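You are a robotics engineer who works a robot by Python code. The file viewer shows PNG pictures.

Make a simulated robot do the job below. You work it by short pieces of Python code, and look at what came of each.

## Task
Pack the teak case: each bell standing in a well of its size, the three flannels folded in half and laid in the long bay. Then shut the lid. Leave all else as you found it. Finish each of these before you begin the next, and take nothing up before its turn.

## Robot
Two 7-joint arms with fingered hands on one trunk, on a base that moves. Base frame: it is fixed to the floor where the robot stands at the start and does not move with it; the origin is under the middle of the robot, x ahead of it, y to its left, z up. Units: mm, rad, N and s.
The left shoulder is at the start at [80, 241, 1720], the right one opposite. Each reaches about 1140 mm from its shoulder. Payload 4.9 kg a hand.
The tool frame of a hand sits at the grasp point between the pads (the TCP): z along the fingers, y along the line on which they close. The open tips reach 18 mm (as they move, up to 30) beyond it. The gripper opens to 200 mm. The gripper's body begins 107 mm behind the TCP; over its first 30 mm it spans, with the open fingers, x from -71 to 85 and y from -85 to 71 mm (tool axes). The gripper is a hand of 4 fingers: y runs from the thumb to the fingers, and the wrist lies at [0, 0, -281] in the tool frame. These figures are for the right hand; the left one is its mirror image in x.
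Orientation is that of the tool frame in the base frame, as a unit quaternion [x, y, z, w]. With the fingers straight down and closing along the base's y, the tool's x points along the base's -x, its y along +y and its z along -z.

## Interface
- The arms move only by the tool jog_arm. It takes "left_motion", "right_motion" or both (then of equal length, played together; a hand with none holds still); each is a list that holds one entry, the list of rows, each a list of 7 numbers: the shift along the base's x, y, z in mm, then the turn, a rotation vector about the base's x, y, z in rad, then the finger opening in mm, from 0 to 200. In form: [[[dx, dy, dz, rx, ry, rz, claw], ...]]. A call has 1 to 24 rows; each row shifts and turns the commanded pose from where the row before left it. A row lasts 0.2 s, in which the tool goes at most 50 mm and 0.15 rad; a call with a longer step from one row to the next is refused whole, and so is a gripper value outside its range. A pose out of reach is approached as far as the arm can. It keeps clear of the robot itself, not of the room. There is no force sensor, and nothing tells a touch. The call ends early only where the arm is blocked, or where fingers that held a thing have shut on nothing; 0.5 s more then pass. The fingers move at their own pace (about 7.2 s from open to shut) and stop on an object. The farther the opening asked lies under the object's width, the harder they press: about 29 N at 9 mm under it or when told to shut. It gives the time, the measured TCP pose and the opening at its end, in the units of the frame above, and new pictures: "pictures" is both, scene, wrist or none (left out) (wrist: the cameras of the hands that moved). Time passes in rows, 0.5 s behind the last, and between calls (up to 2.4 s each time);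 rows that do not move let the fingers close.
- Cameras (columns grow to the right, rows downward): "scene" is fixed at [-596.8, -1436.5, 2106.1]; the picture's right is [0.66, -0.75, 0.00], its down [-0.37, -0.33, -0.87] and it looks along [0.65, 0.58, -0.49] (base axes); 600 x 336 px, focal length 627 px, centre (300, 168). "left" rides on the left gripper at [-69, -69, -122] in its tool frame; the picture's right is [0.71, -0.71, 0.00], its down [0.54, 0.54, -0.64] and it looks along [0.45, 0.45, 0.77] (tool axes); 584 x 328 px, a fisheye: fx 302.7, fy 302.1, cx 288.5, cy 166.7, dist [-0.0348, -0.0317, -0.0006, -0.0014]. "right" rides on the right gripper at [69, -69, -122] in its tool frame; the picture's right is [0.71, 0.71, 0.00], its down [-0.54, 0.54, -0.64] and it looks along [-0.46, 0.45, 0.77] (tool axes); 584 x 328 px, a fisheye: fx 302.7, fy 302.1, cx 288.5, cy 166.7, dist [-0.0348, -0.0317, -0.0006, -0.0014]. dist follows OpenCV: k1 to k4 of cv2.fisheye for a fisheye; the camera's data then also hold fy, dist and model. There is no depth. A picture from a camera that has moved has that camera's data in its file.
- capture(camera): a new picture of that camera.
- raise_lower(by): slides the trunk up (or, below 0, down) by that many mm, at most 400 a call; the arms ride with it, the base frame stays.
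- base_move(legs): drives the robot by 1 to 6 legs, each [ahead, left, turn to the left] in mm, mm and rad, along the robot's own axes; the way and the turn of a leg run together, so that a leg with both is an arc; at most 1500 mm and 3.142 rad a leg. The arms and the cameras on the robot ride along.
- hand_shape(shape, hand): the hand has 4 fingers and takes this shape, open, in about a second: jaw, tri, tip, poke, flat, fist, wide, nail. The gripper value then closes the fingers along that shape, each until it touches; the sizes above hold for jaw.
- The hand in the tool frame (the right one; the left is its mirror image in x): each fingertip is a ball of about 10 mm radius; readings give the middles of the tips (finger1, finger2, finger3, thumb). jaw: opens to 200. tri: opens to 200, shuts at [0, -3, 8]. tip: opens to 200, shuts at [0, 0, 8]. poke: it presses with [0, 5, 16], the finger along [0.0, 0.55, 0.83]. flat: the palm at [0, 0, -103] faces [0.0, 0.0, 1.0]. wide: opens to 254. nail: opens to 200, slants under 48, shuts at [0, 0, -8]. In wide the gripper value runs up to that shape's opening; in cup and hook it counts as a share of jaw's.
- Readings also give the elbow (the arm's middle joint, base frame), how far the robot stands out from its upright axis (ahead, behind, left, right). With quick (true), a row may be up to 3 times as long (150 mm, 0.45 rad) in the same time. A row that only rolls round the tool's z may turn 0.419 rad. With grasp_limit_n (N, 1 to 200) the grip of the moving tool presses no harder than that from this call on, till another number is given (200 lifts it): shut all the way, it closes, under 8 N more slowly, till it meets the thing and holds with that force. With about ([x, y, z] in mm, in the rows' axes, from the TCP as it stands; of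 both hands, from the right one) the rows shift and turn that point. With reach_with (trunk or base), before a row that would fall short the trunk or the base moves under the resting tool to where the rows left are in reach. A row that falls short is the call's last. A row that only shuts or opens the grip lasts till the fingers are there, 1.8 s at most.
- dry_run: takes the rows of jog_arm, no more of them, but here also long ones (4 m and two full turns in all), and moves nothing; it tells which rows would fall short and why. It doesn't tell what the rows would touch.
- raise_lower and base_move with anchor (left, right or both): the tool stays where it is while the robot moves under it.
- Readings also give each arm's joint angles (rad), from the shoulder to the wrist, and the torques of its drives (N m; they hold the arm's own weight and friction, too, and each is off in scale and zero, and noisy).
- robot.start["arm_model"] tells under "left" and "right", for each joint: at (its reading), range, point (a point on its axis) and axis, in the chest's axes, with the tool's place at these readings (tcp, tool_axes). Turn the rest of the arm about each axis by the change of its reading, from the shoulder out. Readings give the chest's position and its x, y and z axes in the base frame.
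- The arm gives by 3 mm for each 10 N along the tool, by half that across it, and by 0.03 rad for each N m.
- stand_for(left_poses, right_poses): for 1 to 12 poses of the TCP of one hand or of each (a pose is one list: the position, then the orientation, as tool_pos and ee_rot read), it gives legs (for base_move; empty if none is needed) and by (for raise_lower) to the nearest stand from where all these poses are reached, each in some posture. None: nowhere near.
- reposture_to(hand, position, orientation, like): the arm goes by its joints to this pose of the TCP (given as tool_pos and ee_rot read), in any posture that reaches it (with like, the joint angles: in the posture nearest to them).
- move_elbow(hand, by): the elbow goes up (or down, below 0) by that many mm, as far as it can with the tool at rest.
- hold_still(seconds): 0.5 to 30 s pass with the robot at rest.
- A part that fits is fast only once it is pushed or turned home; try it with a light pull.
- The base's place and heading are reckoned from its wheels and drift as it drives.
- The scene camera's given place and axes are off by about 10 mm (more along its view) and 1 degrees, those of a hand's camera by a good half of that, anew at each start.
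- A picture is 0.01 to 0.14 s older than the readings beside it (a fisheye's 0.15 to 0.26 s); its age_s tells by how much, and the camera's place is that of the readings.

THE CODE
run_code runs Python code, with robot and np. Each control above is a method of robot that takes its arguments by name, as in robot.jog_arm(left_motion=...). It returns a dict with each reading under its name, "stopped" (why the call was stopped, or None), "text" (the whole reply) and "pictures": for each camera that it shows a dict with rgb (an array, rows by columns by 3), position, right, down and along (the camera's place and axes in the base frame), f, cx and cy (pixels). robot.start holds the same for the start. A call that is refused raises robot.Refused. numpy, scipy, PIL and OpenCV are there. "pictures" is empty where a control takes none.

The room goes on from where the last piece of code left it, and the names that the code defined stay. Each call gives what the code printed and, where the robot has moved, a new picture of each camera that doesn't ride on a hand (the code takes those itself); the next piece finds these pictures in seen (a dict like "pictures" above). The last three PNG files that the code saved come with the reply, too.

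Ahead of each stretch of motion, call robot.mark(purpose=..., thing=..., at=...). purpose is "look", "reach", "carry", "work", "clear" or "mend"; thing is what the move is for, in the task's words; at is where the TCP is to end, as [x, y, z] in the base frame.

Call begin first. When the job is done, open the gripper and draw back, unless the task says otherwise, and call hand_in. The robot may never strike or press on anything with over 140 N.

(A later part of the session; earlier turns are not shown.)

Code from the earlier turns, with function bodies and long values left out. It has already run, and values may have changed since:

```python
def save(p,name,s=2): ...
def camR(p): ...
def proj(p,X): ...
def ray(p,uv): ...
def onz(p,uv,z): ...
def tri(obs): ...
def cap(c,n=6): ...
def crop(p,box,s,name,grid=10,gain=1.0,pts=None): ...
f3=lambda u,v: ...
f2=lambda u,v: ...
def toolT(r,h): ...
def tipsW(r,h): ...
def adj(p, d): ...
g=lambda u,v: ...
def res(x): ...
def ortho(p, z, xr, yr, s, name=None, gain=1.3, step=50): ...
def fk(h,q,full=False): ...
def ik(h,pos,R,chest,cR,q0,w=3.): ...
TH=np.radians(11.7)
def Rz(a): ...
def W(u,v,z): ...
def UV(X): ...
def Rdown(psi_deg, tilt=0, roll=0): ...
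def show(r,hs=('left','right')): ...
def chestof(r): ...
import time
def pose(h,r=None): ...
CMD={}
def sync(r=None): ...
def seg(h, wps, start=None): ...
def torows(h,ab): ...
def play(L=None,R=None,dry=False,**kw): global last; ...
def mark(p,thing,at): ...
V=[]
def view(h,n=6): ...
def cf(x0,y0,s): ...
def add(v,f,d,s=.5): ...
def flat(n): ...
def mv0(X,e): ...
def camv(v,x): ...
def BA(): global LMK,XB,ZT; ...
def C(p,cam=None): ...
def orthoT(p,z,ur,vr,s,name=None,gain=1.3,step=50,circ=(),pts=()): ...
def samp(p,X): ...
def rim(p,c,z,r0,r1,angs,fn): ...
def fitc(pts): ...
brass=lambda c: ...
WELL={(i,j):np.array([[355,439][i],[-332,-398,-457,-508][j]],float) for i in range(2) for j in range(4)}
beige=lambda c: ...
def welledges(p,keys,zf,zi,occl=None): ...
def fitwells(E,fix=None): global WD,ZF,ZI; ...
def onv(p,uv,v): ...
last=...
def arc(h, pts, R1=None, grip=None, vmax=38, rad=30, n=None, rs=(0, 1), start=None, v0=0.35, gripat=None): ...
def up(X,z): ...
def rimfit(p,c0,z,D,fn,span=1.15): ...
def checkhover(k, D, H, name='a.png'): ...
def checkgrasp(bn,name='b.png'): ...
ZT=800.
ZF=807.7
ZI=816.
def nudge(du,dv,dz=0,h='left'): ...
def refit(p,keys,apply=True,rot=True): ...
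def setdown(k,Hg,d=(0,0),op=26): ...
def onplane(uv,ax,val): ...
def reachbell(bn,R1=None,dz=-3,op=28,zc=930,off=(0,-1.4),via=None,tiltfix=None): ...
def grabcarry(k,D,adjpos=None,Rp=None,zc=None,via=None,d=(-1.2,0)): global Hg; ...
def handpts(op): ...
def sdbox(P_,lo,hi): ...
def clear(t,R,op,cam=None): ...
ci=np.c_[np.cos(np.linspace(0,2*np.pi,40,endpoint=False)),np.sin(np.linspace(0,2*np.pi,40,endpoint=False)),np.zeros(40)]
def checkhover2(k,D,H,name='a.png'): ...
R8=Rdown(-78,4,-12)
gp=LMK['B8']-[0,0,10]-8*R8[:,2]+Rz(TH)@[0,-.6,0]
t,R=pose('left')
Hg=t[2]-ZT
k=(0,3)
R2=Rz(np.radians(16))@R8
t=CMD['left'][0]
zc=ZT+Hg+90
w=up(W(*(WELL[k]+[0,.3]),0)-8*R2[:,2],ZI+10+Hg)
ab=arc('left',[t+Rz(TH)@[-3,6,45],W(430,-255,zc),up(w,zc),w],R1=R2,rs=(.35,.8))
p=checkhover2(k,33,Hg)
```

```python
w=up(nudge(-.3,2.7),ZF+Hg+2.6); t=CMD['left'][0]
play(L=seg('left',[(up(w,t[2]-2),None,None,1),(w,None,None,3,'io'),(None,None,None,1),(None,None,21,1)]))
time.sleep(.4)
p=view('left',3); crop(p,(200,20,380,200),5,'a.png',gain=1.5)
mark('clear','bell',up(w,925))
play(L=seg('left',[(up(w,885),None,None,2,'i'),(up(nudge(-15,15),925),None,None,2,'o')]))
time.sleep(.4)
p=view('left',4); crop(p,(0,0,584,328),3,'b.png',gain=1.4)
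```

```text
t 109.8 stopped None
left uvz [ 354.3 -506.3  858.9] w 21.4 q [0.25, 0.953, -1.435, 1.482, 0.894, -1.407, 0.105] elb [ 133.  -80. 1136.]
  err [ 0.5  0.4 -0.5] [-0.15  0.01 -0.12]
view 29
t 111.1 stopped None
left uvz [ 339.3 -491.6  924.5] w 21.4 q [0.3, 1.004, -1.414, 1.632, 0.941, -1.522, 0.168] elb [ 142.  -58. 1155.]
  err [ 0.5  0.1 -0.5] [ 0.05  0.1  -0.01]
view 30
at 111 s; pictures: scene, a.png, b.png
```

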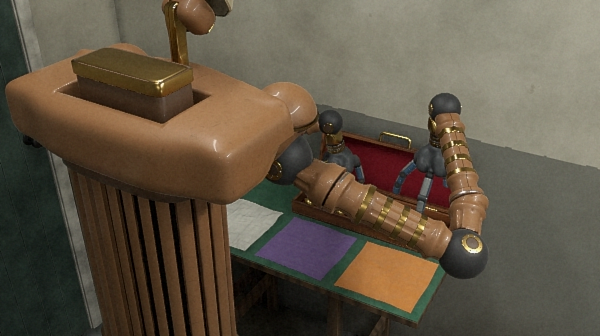

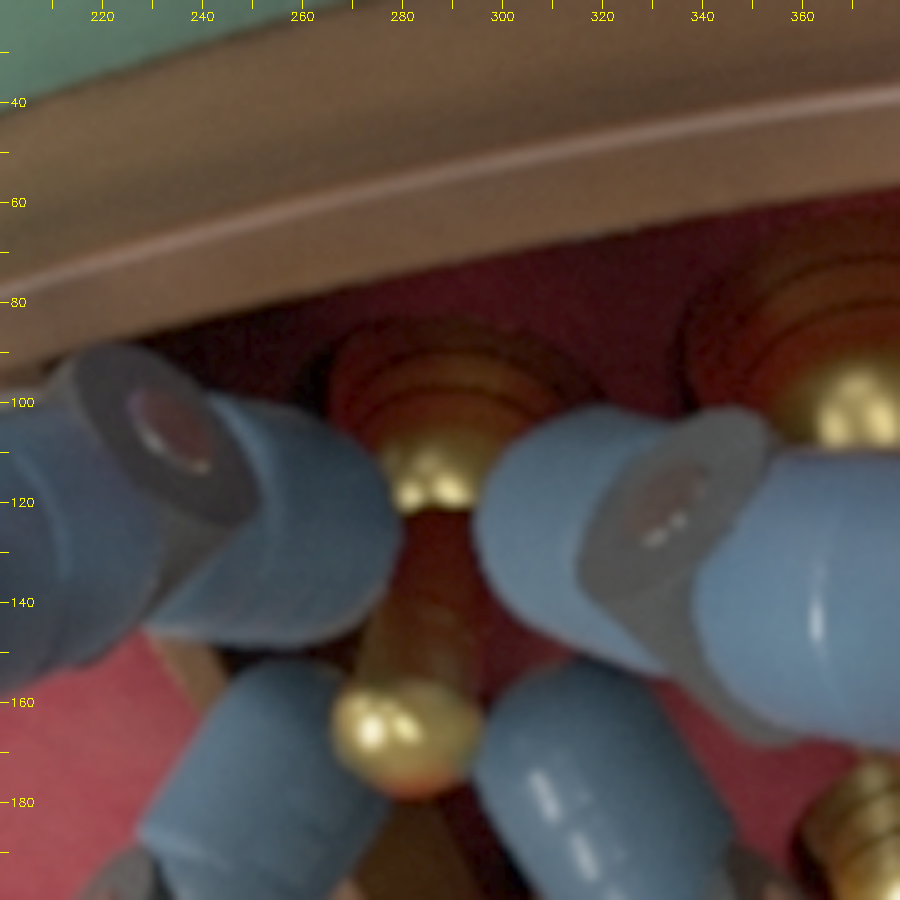

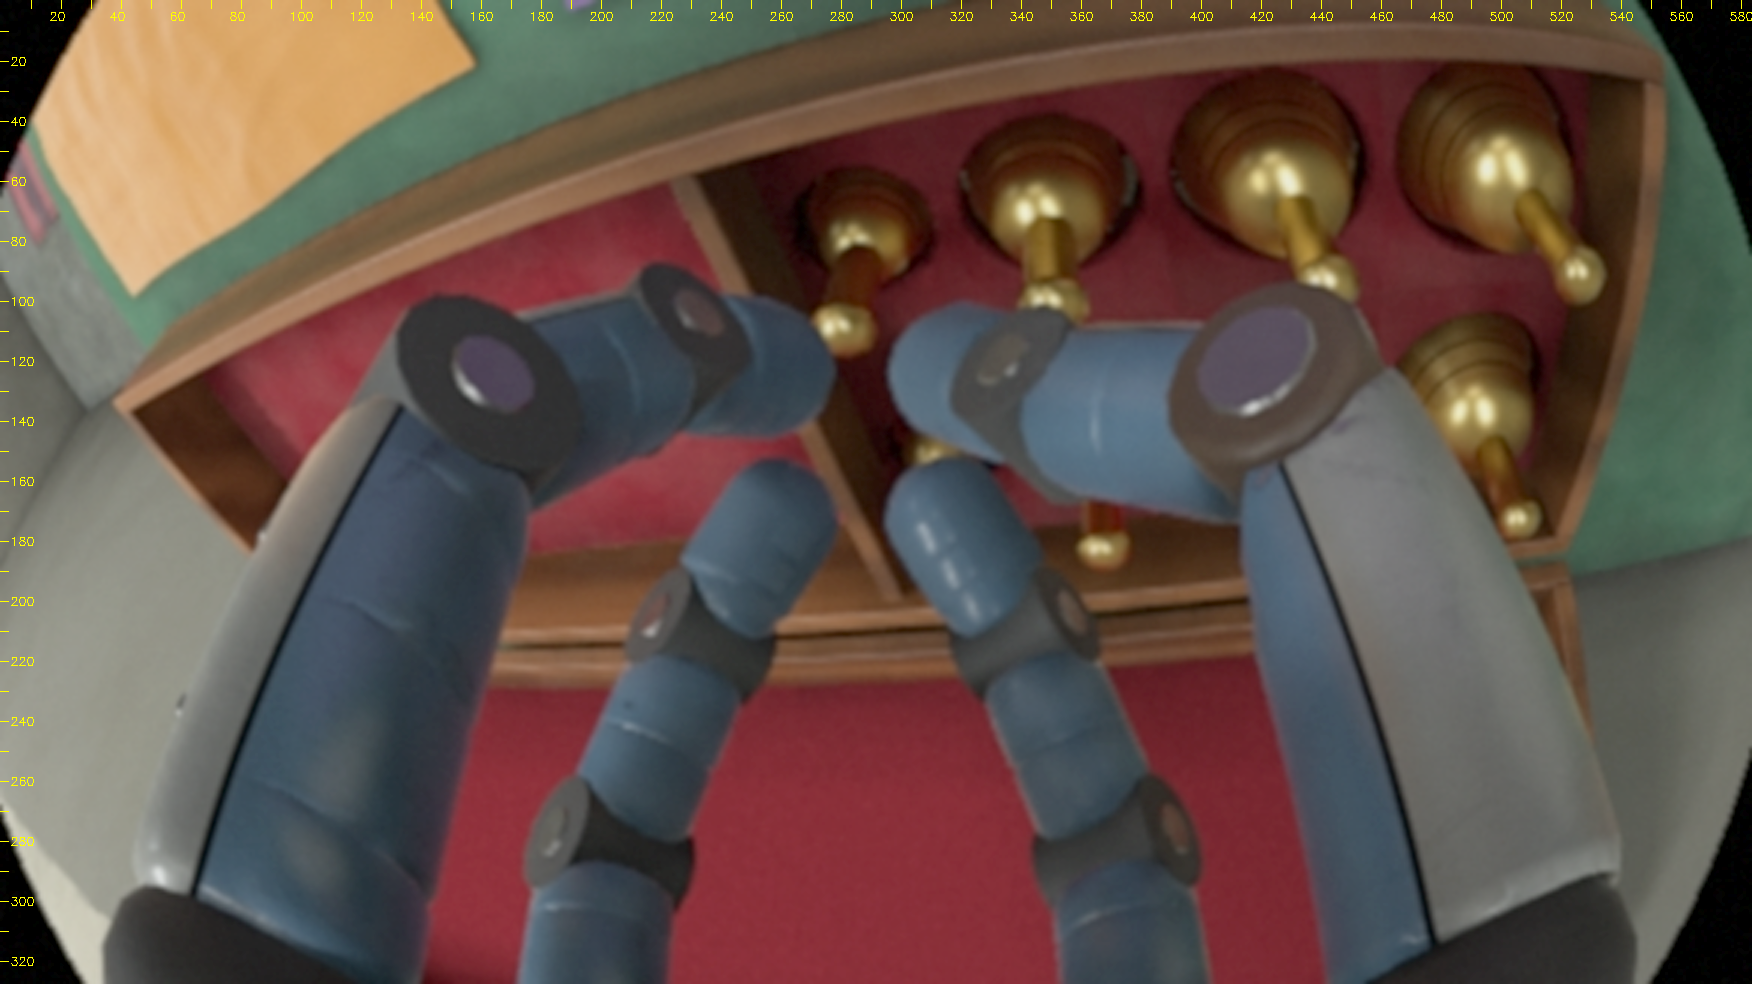

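```python
KH=[62.9,59.1,55.4,51.9]
pr=C(view('right',8)); pl=C(V[30])
kn=[W(*WELL[k],ZF+KH[k[1]]) for k in WELL]
crop(pr,(270,170,430,300),8,'a.png',gain=1.6,pts=proj(pr,kn))
crop(pl,(240,10,560,200),5,'b.png',gain=1.6,pts=proj(pl,kn))
orthoT(pr,848,(280,520),(-870,-500),3.5,'c.png',gain=1.6,step=25)
```

```text
view 31
at 111 s; pictures: a.png, b.png, c.png
```

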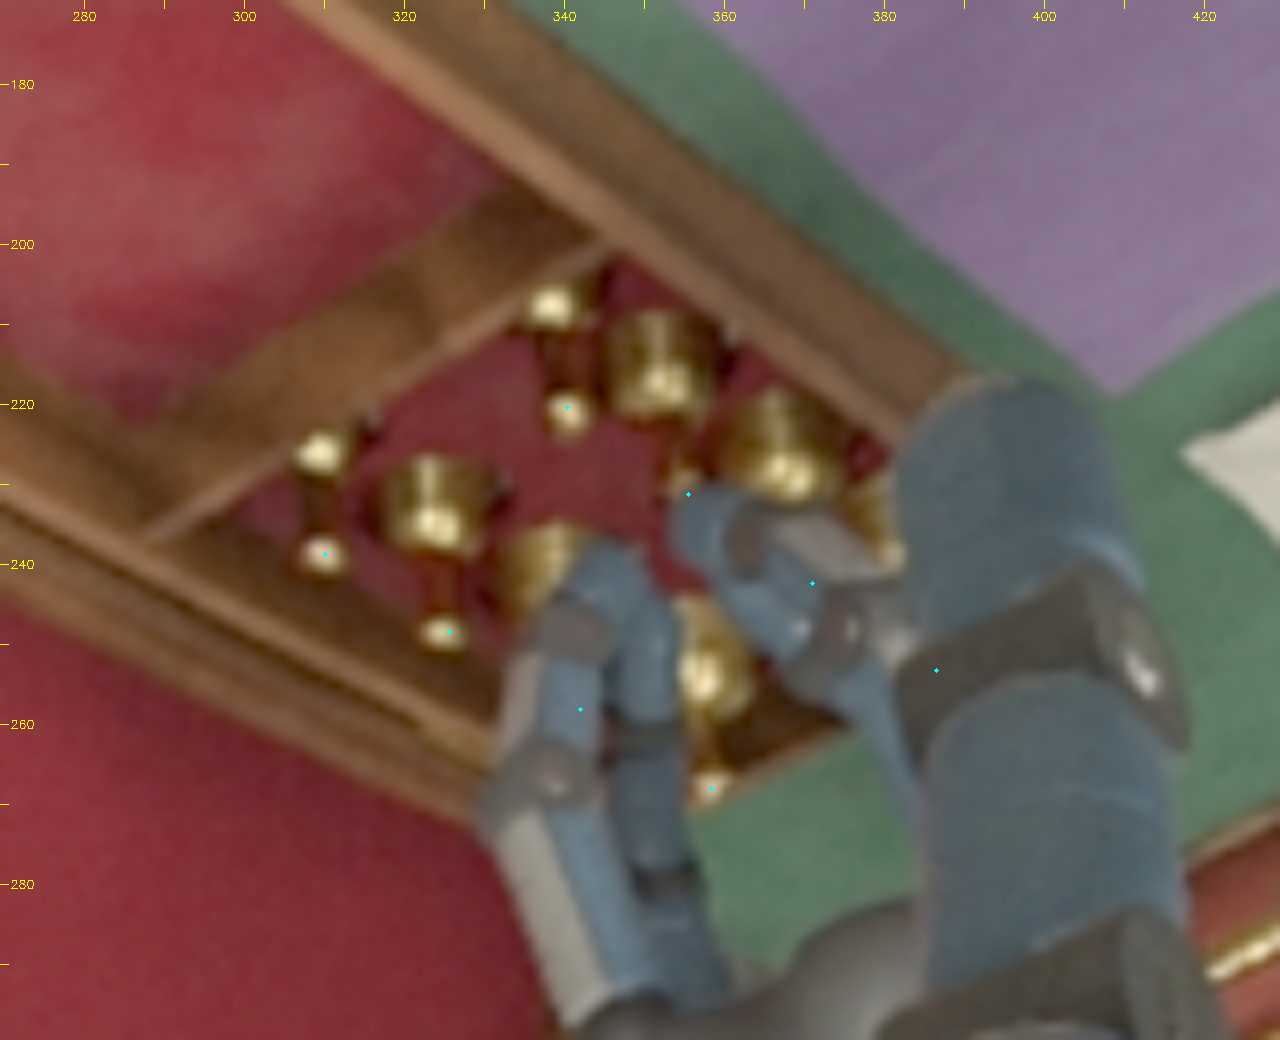

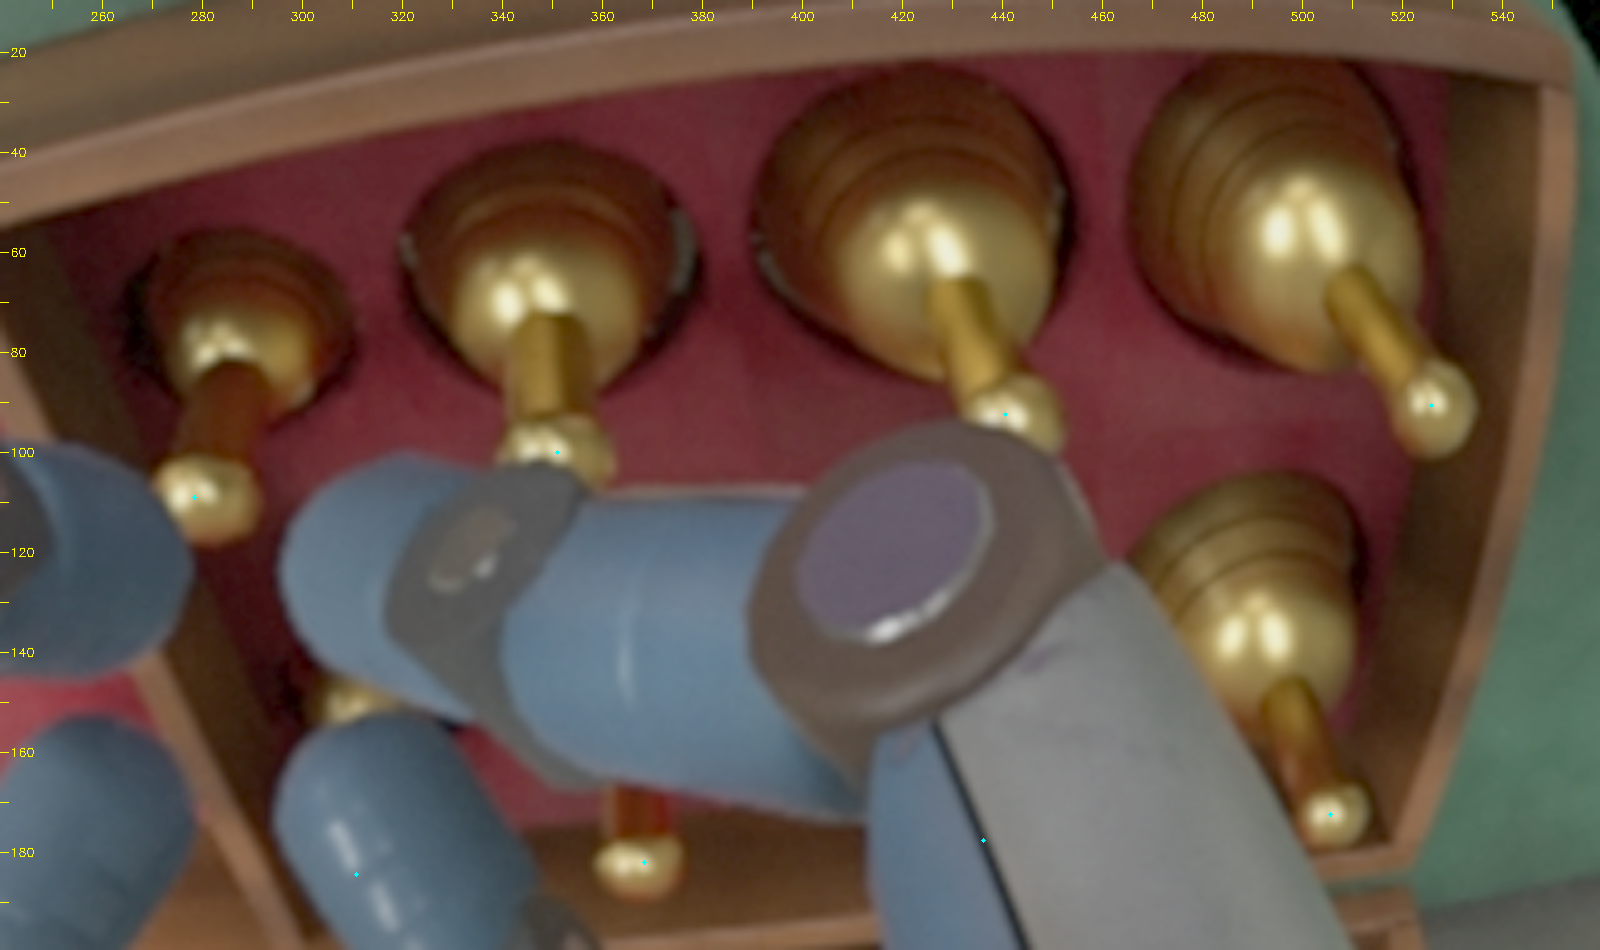

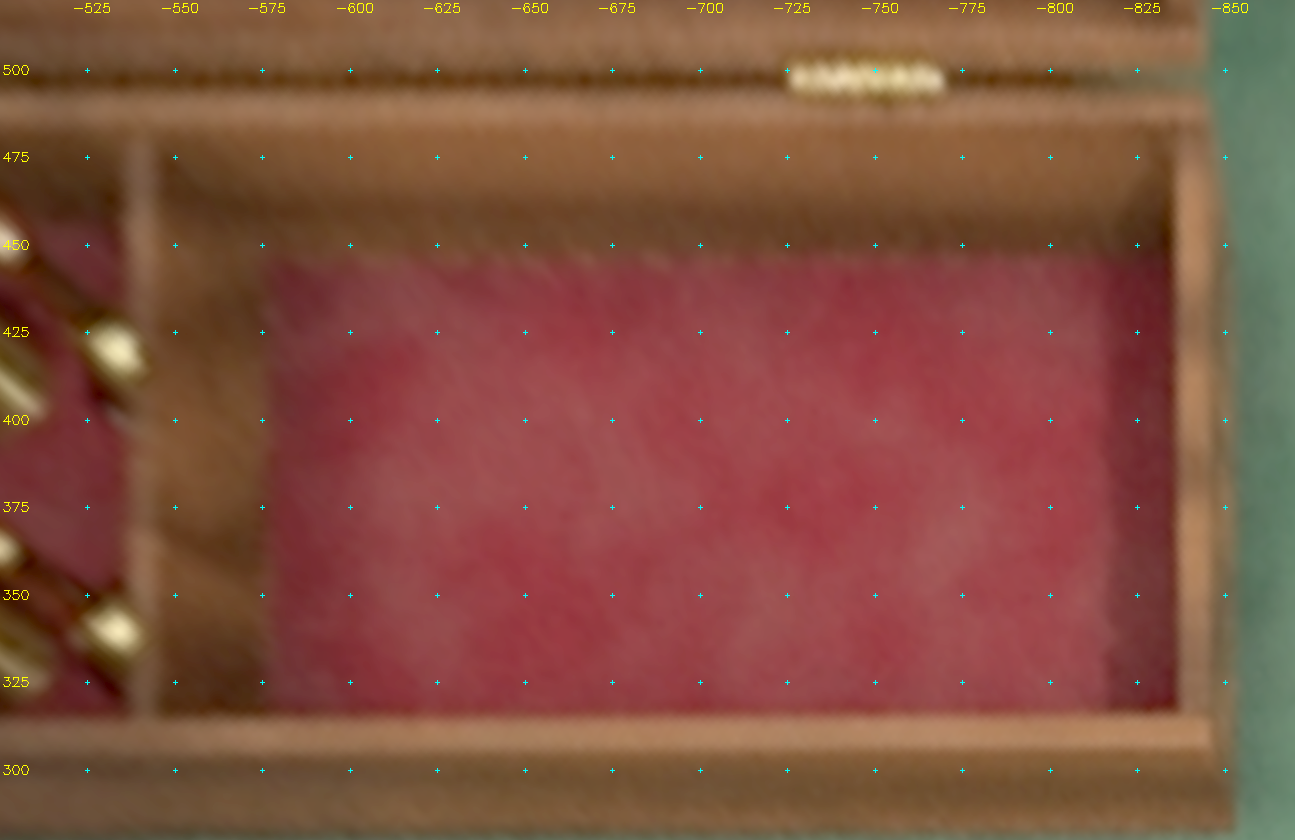

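```python
ZC=802.
orthoT(camv('L1',XB),ZC,(0,300),(-340,10),3,'a.png',gain=1.2,step=25)
orthoT(camv('R0',XB),ZC,(0,300),(-640,-290),3,'b.png',gain=1.2,step=25)
orthoT(C(V[31]),ZC,(0,300),(-890,-560),3,'c.png',gain=1.2,step=25)
```

```text
at 111 s; pictures: a.png, b.png, c.png
```

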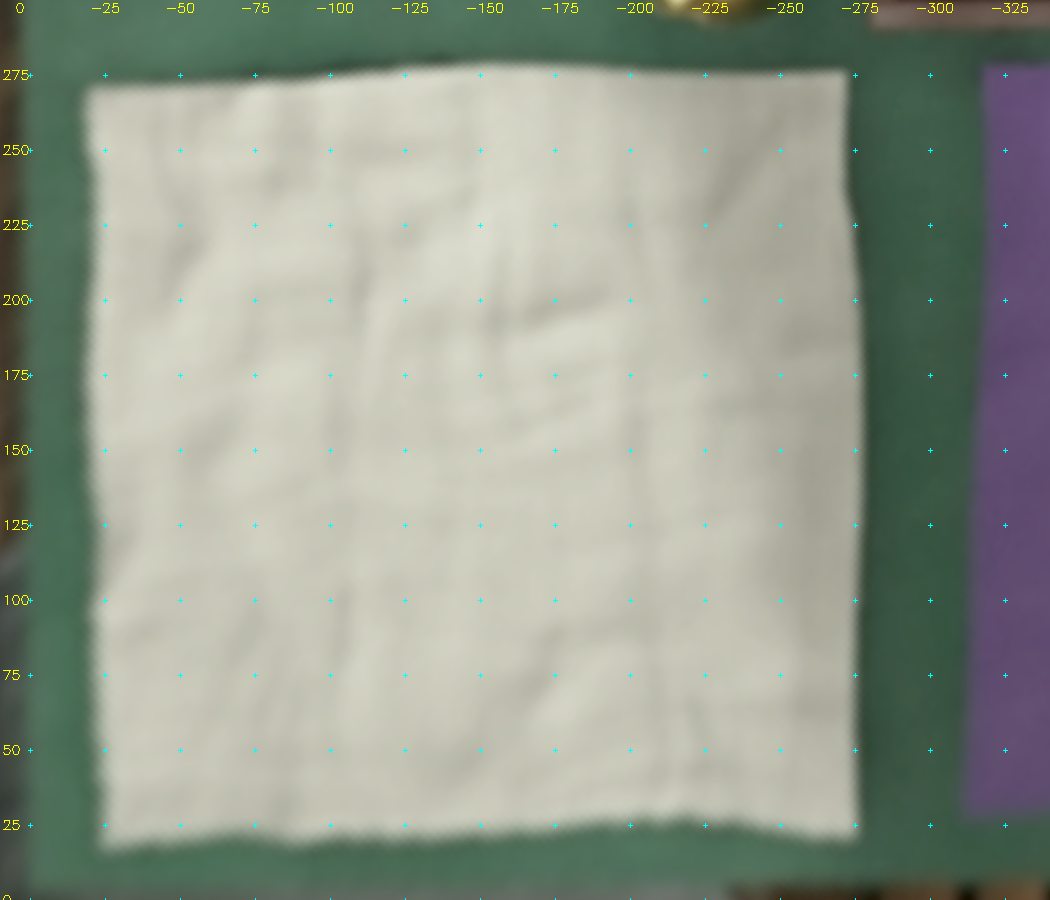

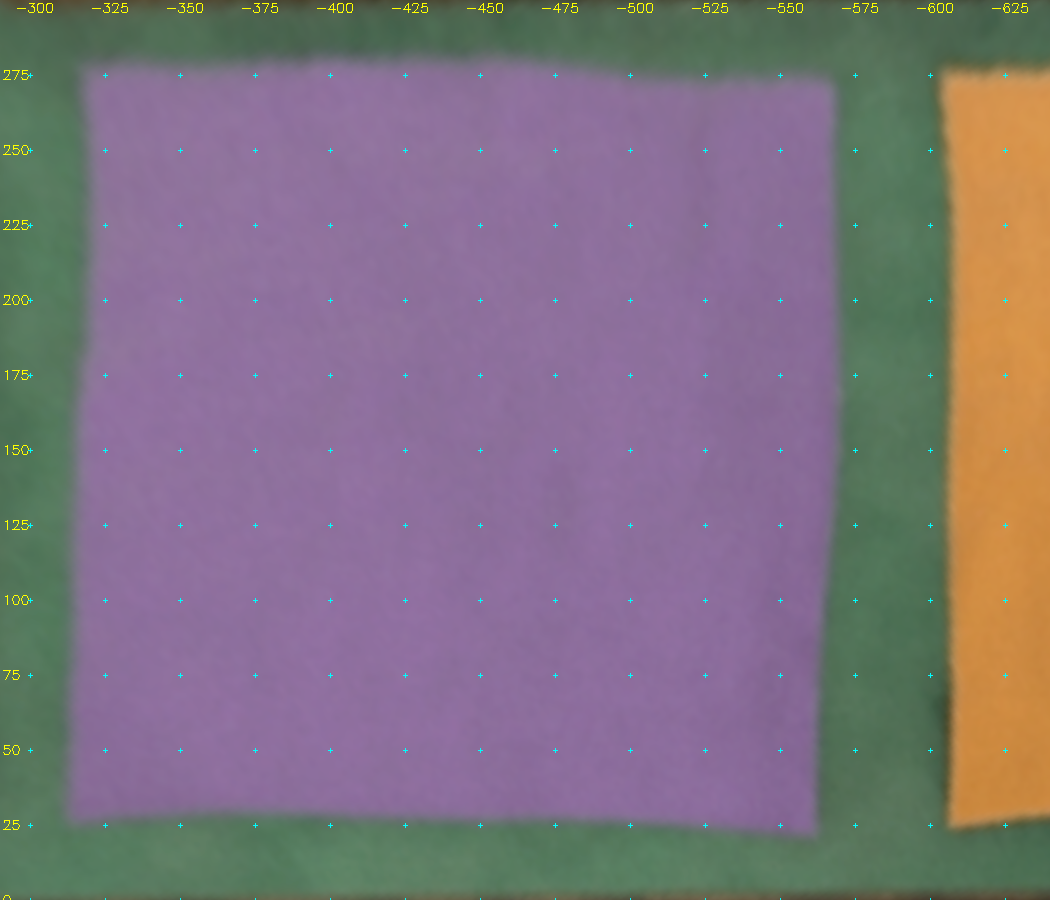

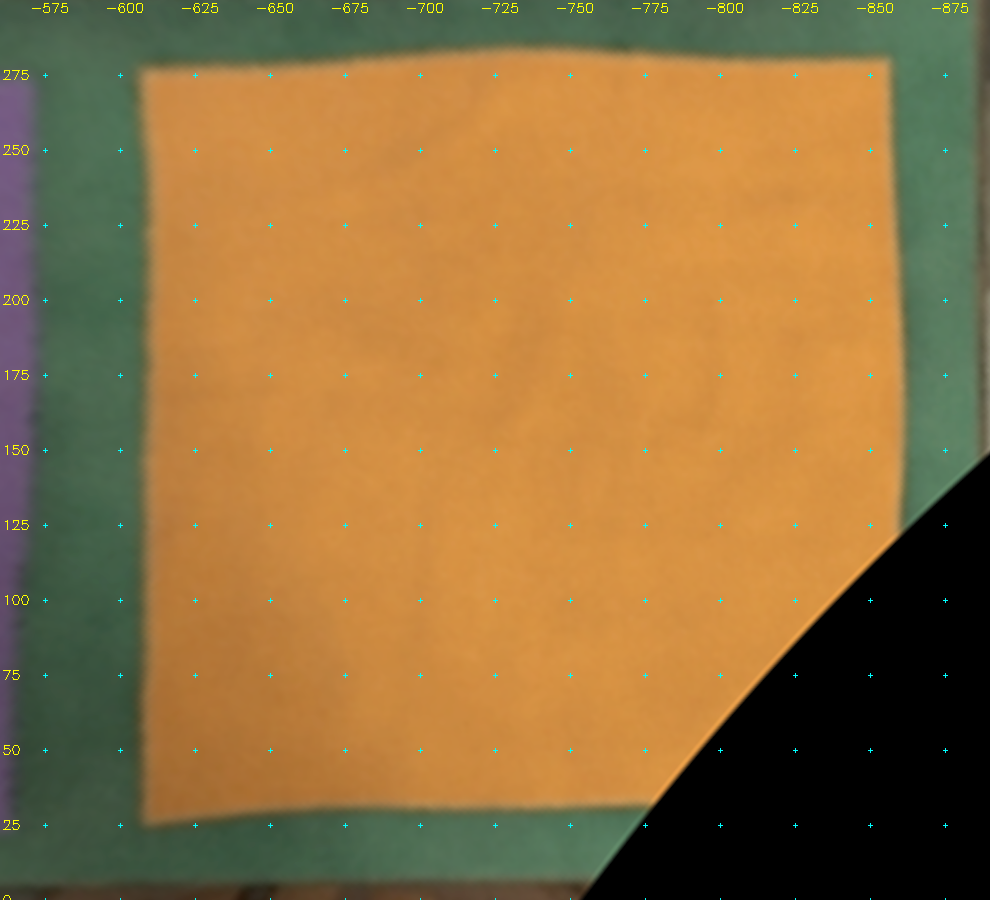

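```python
CL={'orange':((152,-634),(154.5,-830)),'purple':((152.5,-343),(147.5,-537)),'white':((145.5,-50),(150,-247))}
RL,RR=Rdown(-45),Rdown(45)
a,b=CL['orange']; tl=W(*a,850); tr=W(*b,850)
L=arc('left',[W(230,-575,925),up(tl,900),tl],R1=RL,grip=52,n=15,rad=50)
Rr=arc('right',[up(tr,950),tr],R1=RR,grip=52,n=15)
play(L=L,R=Rr,dry=True)
print([min(clear(X,R,g_,'left').values()) for X,R,g_ in L])
```

```text
every row is in reach
left fingertips at the last pose, as now bent (base frame): [[690.0, -536.0, 841.0], [718.0, -530.0, 842.0], [713.0, -502.0, 842.0], [685.0, -508.0, 842.0]]
right fingertips at the last pose, as now bent (base frame): [[651.0, -650.0, 842.0], [802.0, -619.0, 842.0], [833.0, -770.0, 842.0], [681.0, -802.0, 842.0]]
[51.6, 51.9, 52.8, 57.0, 59.5, 60.0, 64.3, 72.4, 82.3, 91.0, 97.4, 100.2, 100.0, 97.7, 95.5]
at 111 s; pictures: scene
```

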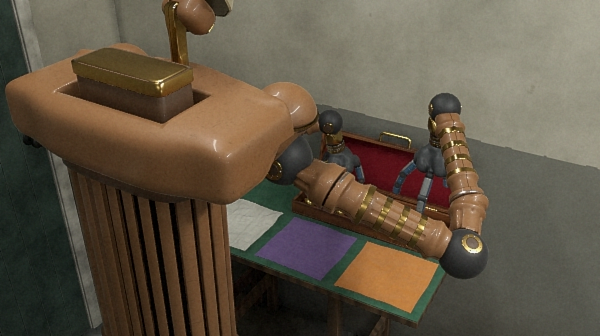

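```python
mark('reach','orange flannel',up(tr,818))
play(L=L,R=Rr); time.sleep(.4)
pl=C(view('left',4)); pr=C(view('right',4))
print(last['left_fingertips'],last['right_fingertips'])
crop(pl,(0,0,584,328),2,'a.png',gain=1.3,pts=np.r_[proj(pl,tipsW(last,'left')),proj(pl,[LMK[k] for k in('orFL','orFR','purFR')])])
crop(pr,(0,0,584,328),2,'b.png',gain=1.3,pts=np.r_[proj(pr,tipsW(last,'right')),proj(pr,[LMK[k] for k in('orFL','orFR','purFR')])])
```

```text
t 115.1 stopped None
left uvz [ 152.  -634.9  849.5] w 52.5 q [-0.133, 0.906, -1.391, 1.496, 0.887, -1.66, 0.768] elb [ 110. -218. 1119.]
right uvz [ 153.7 -829.4  850.6] w 51.5 q [1.609, 1.059, -1.868, 2.04, 0.983, -1.56, -0.298] elb [-231. -990. 1160.]
  err [ 0.2 -0.9 -0.5] [-0.1  -0.05 -0.24]
  err [-0.9  0.4  0.6] [ 0.11 -0.03  0.06]
view 32
view 33
[[-36.1, -0.1, 8.6], [0.2, 34.8, 7.6], [36.5, 0.2, 8.0], [0.0, -35.4, 7.5]] [[35.1, -0.1, 7.0], [0.0, 35.0, 8.6], [-35.1, -0.4, 7.9], [0.6, -35.6, 7.3]]
at 115 s; pictures: scene, a.png, b.png
```

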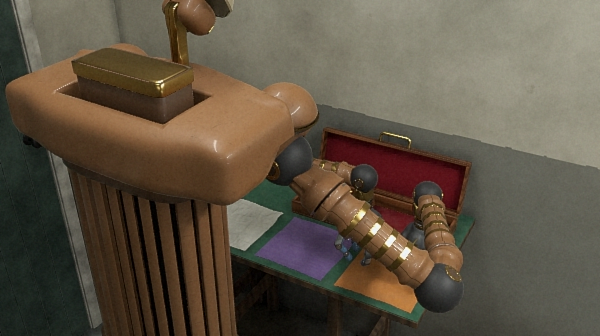

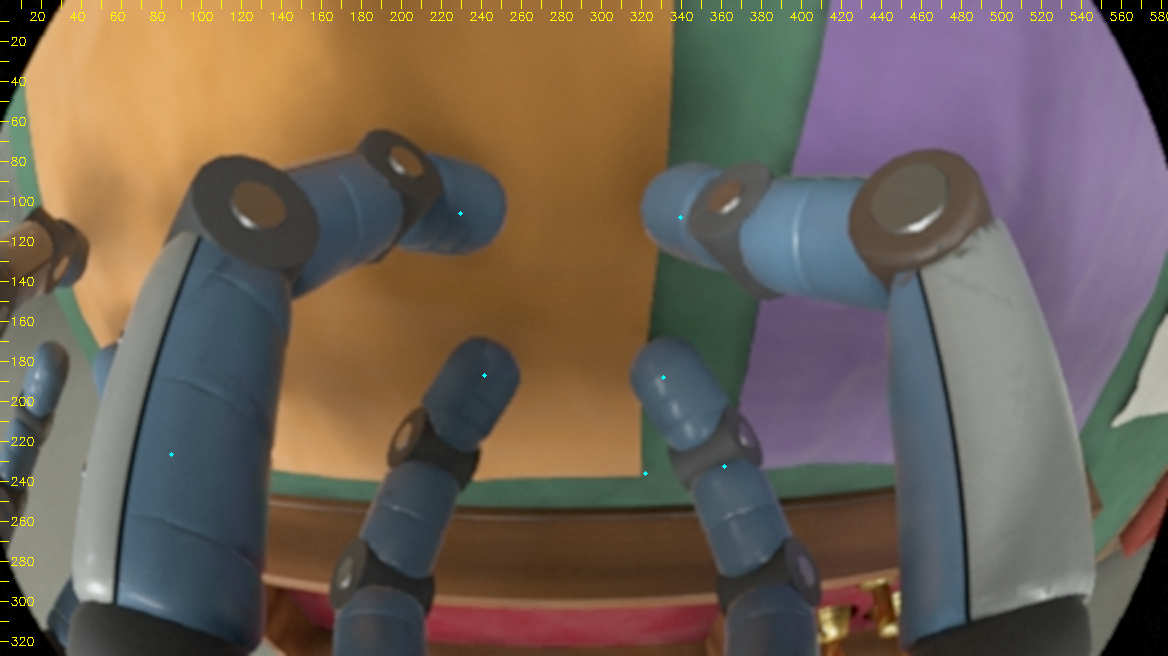

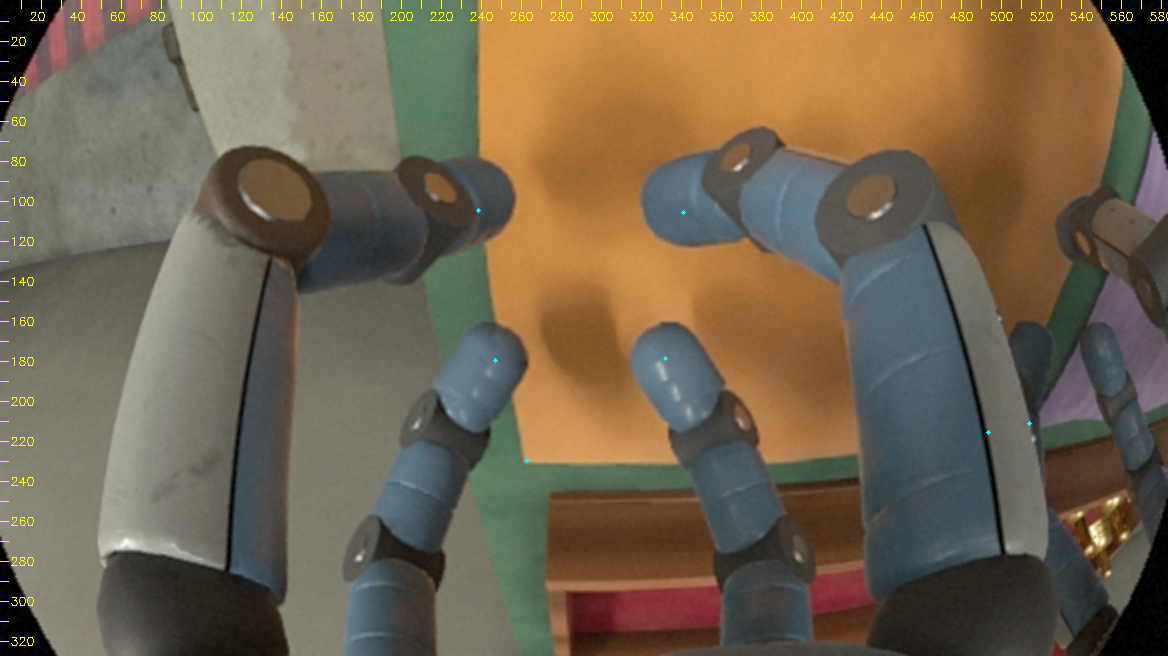

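```python
L=seg('left',[(W(152.5,-635,818.5),None,None,4,'o')]); Rr=seg('right',[(W(155,-830,818.0),None,None,4,'o')])
r0=last
play(L=L,R=Rr); time.sleep(.4)
print(last['left_fingertips'],last['right_fingertips'])
for h in('left','right'): print(r0[h+'_joint torques'],last[h+'_joint torques'])
pl=C(view('left',3)); pr=C(view('right',3))
crop(pl,(140,20,440,270),3,'a.png',gain=1.3); crop(pr,(140,20,440,270),3,'b.png',gain=1.3)
```

```text
t 116.2 stopped None
left uvz [ 152.5 -635.6  820. ] w 52.8 q [-0.143, 0.88, -1.401, 1.443, 0.86, -1.616, 0.744] elb [ 101. -220. 1110.]
right uvz [ 153.7 -829.3  819.9] w 51.8 q [1.609, 1.031, -1.909, 1.993, 0.939, -1.52, -0.318] elb [-232. -981. 1148.]
  err [ 0.1 -0.6  1.5] [ 0.    0.   -0.24]
  err [-1.4  0.4  1.9] [-0.03 -0.11  0.06]
[[-36.1, -0.1, 8.6], [0.2, 34.8, 7.6], [36.5, 0.2, 8.0], [0.0, -35.4, 7.5]] [[35.1, -0.1, 7.0], [0.0, 35.0, 8.6], [-35.1, -0.4, 7.9], [0.6, -35.6, 7.3]]
[0.58, 31.74, 11.97, 6.71, 0.02, -0.05, -0.04] [0.51, 29.42, 11.01, 6.4, 0.15, 0.09, -0.11]
[2.21, 22.19, 13.48, 7.59, 0.21, -0.21, -0.06] [1.42, 18.97, 10.88, 7.72, 0.57, 0.12, -0.02]
view 34
view 35
at 116 s; pictures: scene, a.png, b.png
```

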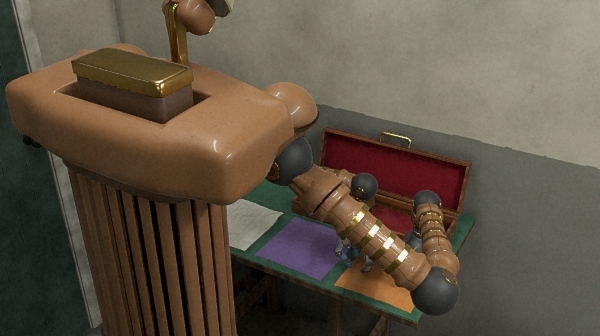

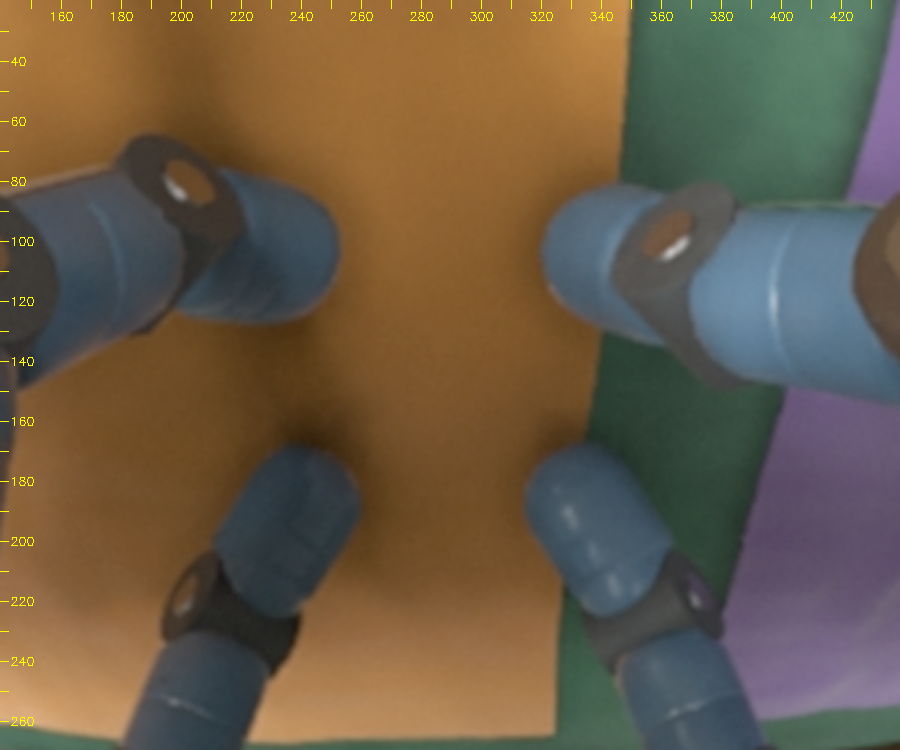

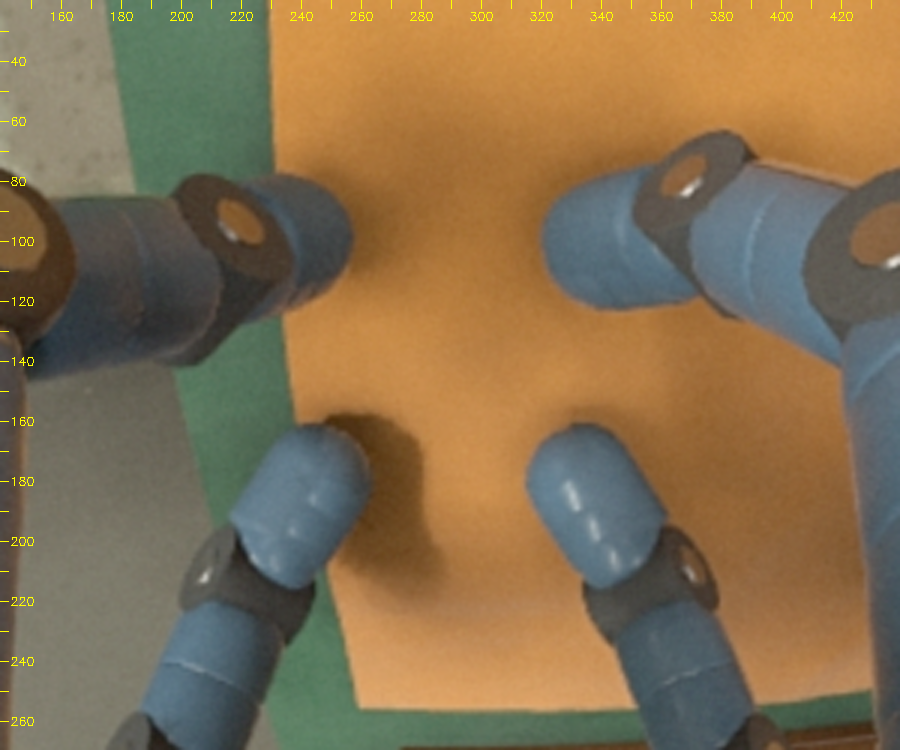

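```python
mark('work','orange flannel',nudge(0,5,0,'right'))
L=seg('left',[(nudge(0,-5),None,0,3),(None,None,0,3)]); Rr=seg('right',[(nudge(0,5,0,'right'),None,0,3),(None,None,0,3)])
play(L=L,R=Rr,grasp_limit_n=25); time.sleep(.4)
print(last['left_fingertips'],last['right_fingertips'])
pl=C(view('left',3)); pr=C(view('right',3))
crop(pl,(0,0,584,328),2,'a.png',gain=1.3); crop(pr,(0,0,584,328),2,'b.png',gain=1.3)
```

```text
t 117.9 stopped None
left uvz [ 151.5 -640.   820.2] w 24.4 q [-0.157, 0.881, -1.393, 1.429, 0.866, -1.613, 0.742] elb [ 101. -225. 1111.]
right uvz [ 155.1 -822.7  820.2] w 39.3 q [1.607, 1.026, -1.909, 1.998, 0.939, -1.518, -0.312] elb [-231. -981. 1146.]
  err [-1.  -0.2  1.7] [-0.16  0.3  -0.24]
  err [-0.4  2.2  2.2] [ 0.3  -0.21  0.06]
[[-25.3, 0.8, 7.9], [-0.4, 16.7, 8.4], [33.9, -0.4, 8.3], [-0.4, -18.0, 8.0]] [[20.2, -0.8, 7.7], [-0.2, 18.7, 8.7], [-28.6, 0.3, 8.7], [-0.4, -34.6, 8.1]]
view 36
view 37
at 119 s; pictures: scene, a.png, b.png
```

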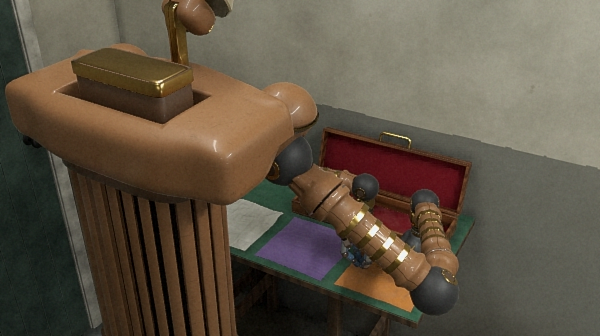

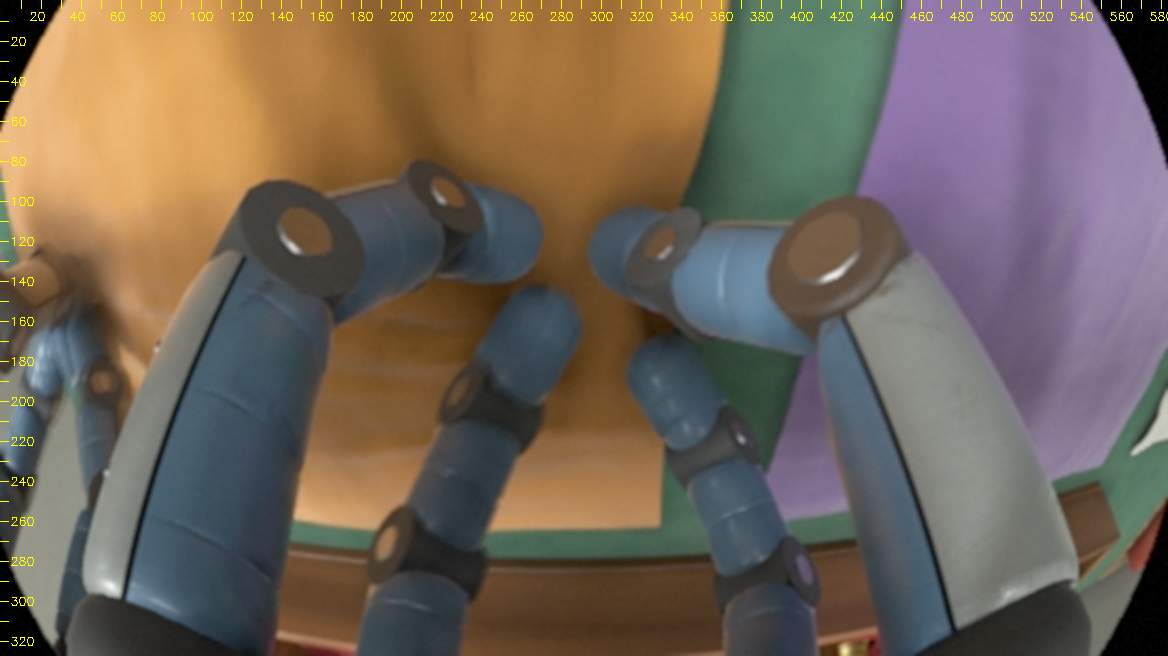

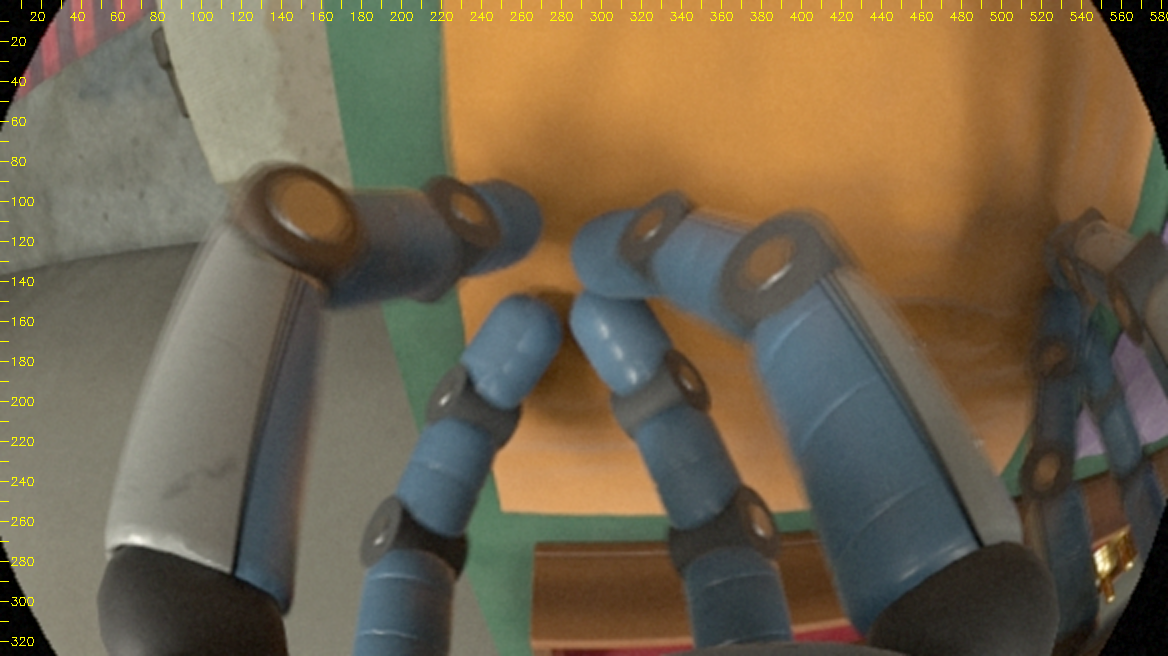

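```python
r=robot.hold_still(seconds=1.0); last=r; show(r)
print(last['left_fingertips'],last['right_fingertips'])
pl=C(view('left',3)); pr=C(view('right',3))
crop(pl,(0,0,584,328),2,'a.png',gain=1.3); crop(pr,(0,0,584,328),2,'b.png',gain=1.3)
```

```text
t 120.2 stopped None
left uvz [ 151.6 -641.2  824. ] w 0.0 q [-0.159, 0.887, -1.389, 1.429, 0.869, -1.616, 0.74] elb [ 102. -226. 1113.]
right uvz [ 152.  -826.   823.3] w 0.0 q [1.604, 1.031, -1.908, 1.998, 0.939, -1.531, -0.305] elb [-230. -982. 1148.]
[[-10.3, -0.3, 13.1], [2.0, 6.9, 11.6], [16.6, -1.0, 11.4], [0.7, -12.0, 11.2]] [[7.2, 2.0, 12.0], [0.0, 14.1, 11.3], [-7.9, 2.2, 12.2], [0.0, -9.3, 12.0]]
view 38
view 39
at 121 s; pictures: scene, a.png, b.png
```

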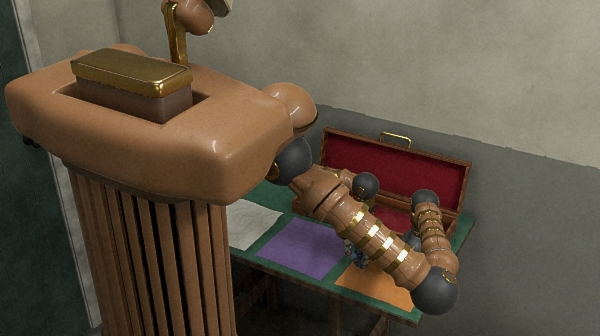

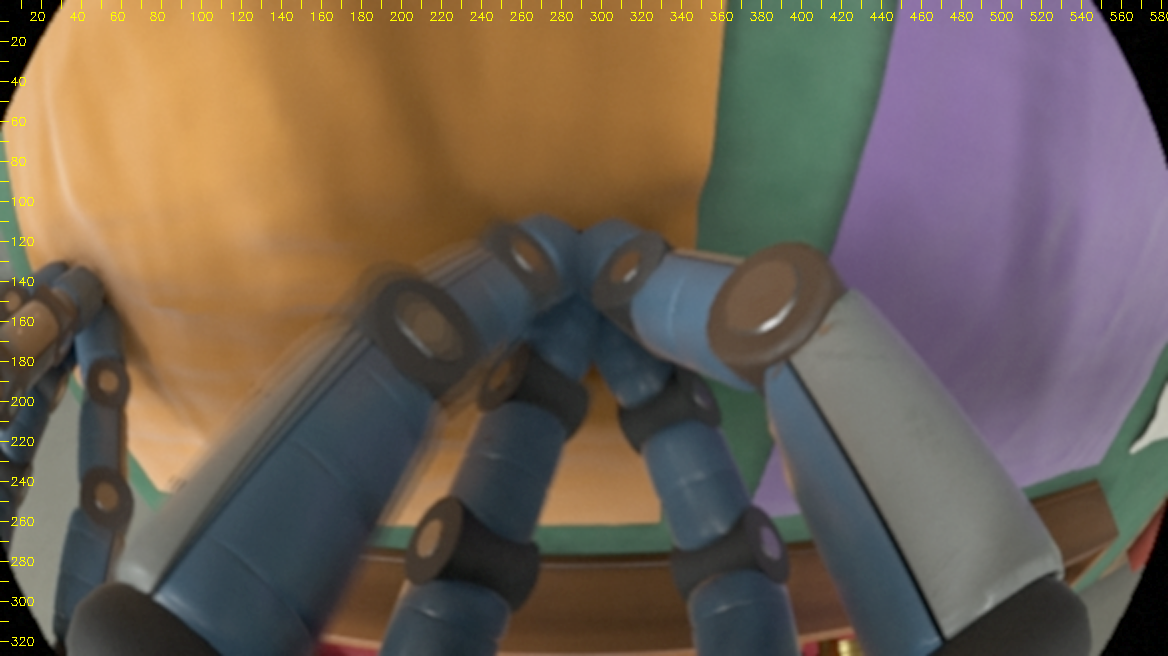

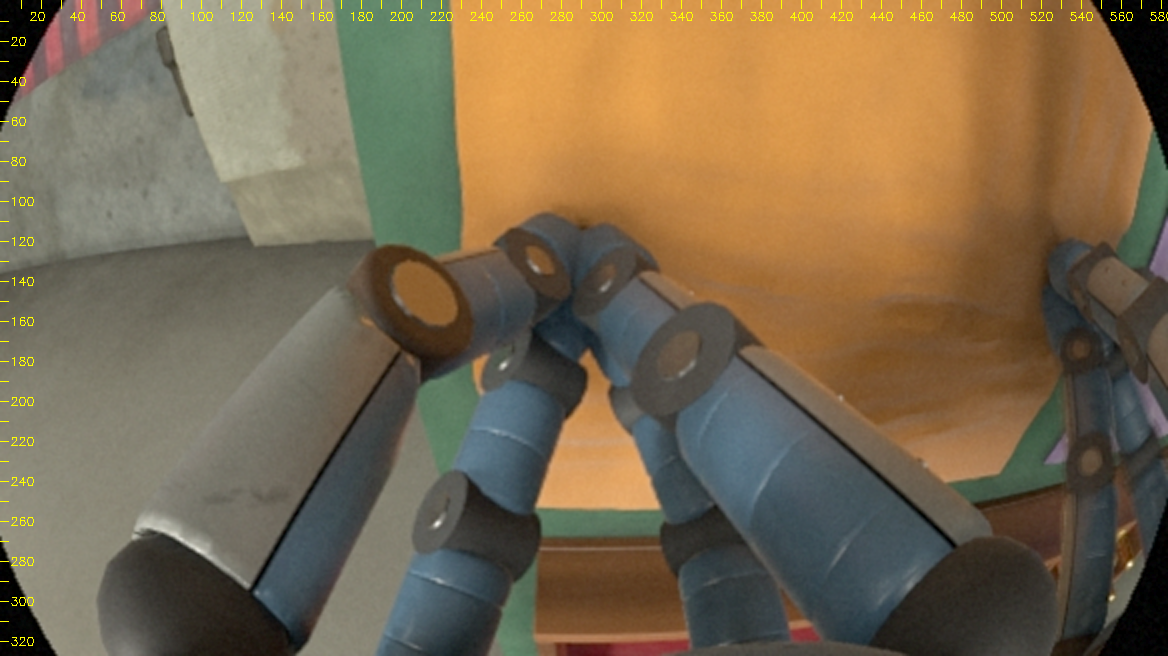

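```python
L=seg('left',[(nudge(0,0,48),None,0,4,'io')]); Rr=seg('right',[(nudge(0,0,48,'right'),None,0,4,'io')])
mark('work','orange flannel',Rr[-1][0])
play(L=L,R=Rr); time.sleep(.4)
print(last['left_fingertips'],last['right_fingertips'])
def look2(n=3,s=2):
    time.sleep(.3); pl=C(view('left',n)); pr=C(view('right',n))
    crop(pl,(0,0,584,328),s,'a.png',gain=1.3); crop(pr,(0,0,584,328),s,'b.png',gain=1.3)
    crop(cap('scene',4),(220,120,480,330),4,'c.png',gain=1.3); return pl,pr
pl,pr=look2()
```

```text
t 123.2 stopped None
left uvz [ 152.8 -639.4  865.8] w 0.0 q [-0.147, 0.92, -1.368, 1.503, 0.899, -1.686, 0.773] elb [ 113. -224. 1126.]
right uvz [ 153.6 -824.2  866.6] w 0.0 q [1.604, 1.065, -1.845, 2.068, 0.997, -1.59, -0.281] elb [-229. -991. 1163.]
  err [ 0.2  0.7 -0.7] [-0.05  0.1  -0.24]
  err [-1.6  0.5  0.6] [ 0.11 -0.03  0.06]
[[-12.7, 0.6, 10.4], [0.6, 9.1, 8.7], [12.8, -0.3, 9.3], [0.4, -8.7, 8.6]] [[9.2, 1.7, 8.7], [-0.8, 14.5, 11.0], [-9.9, 2.0, 10.3], [0.1, -10.8, 9.8]]
view 40
view 41
at 123 s; pictures: scene, a.png, b.png, c.png
```

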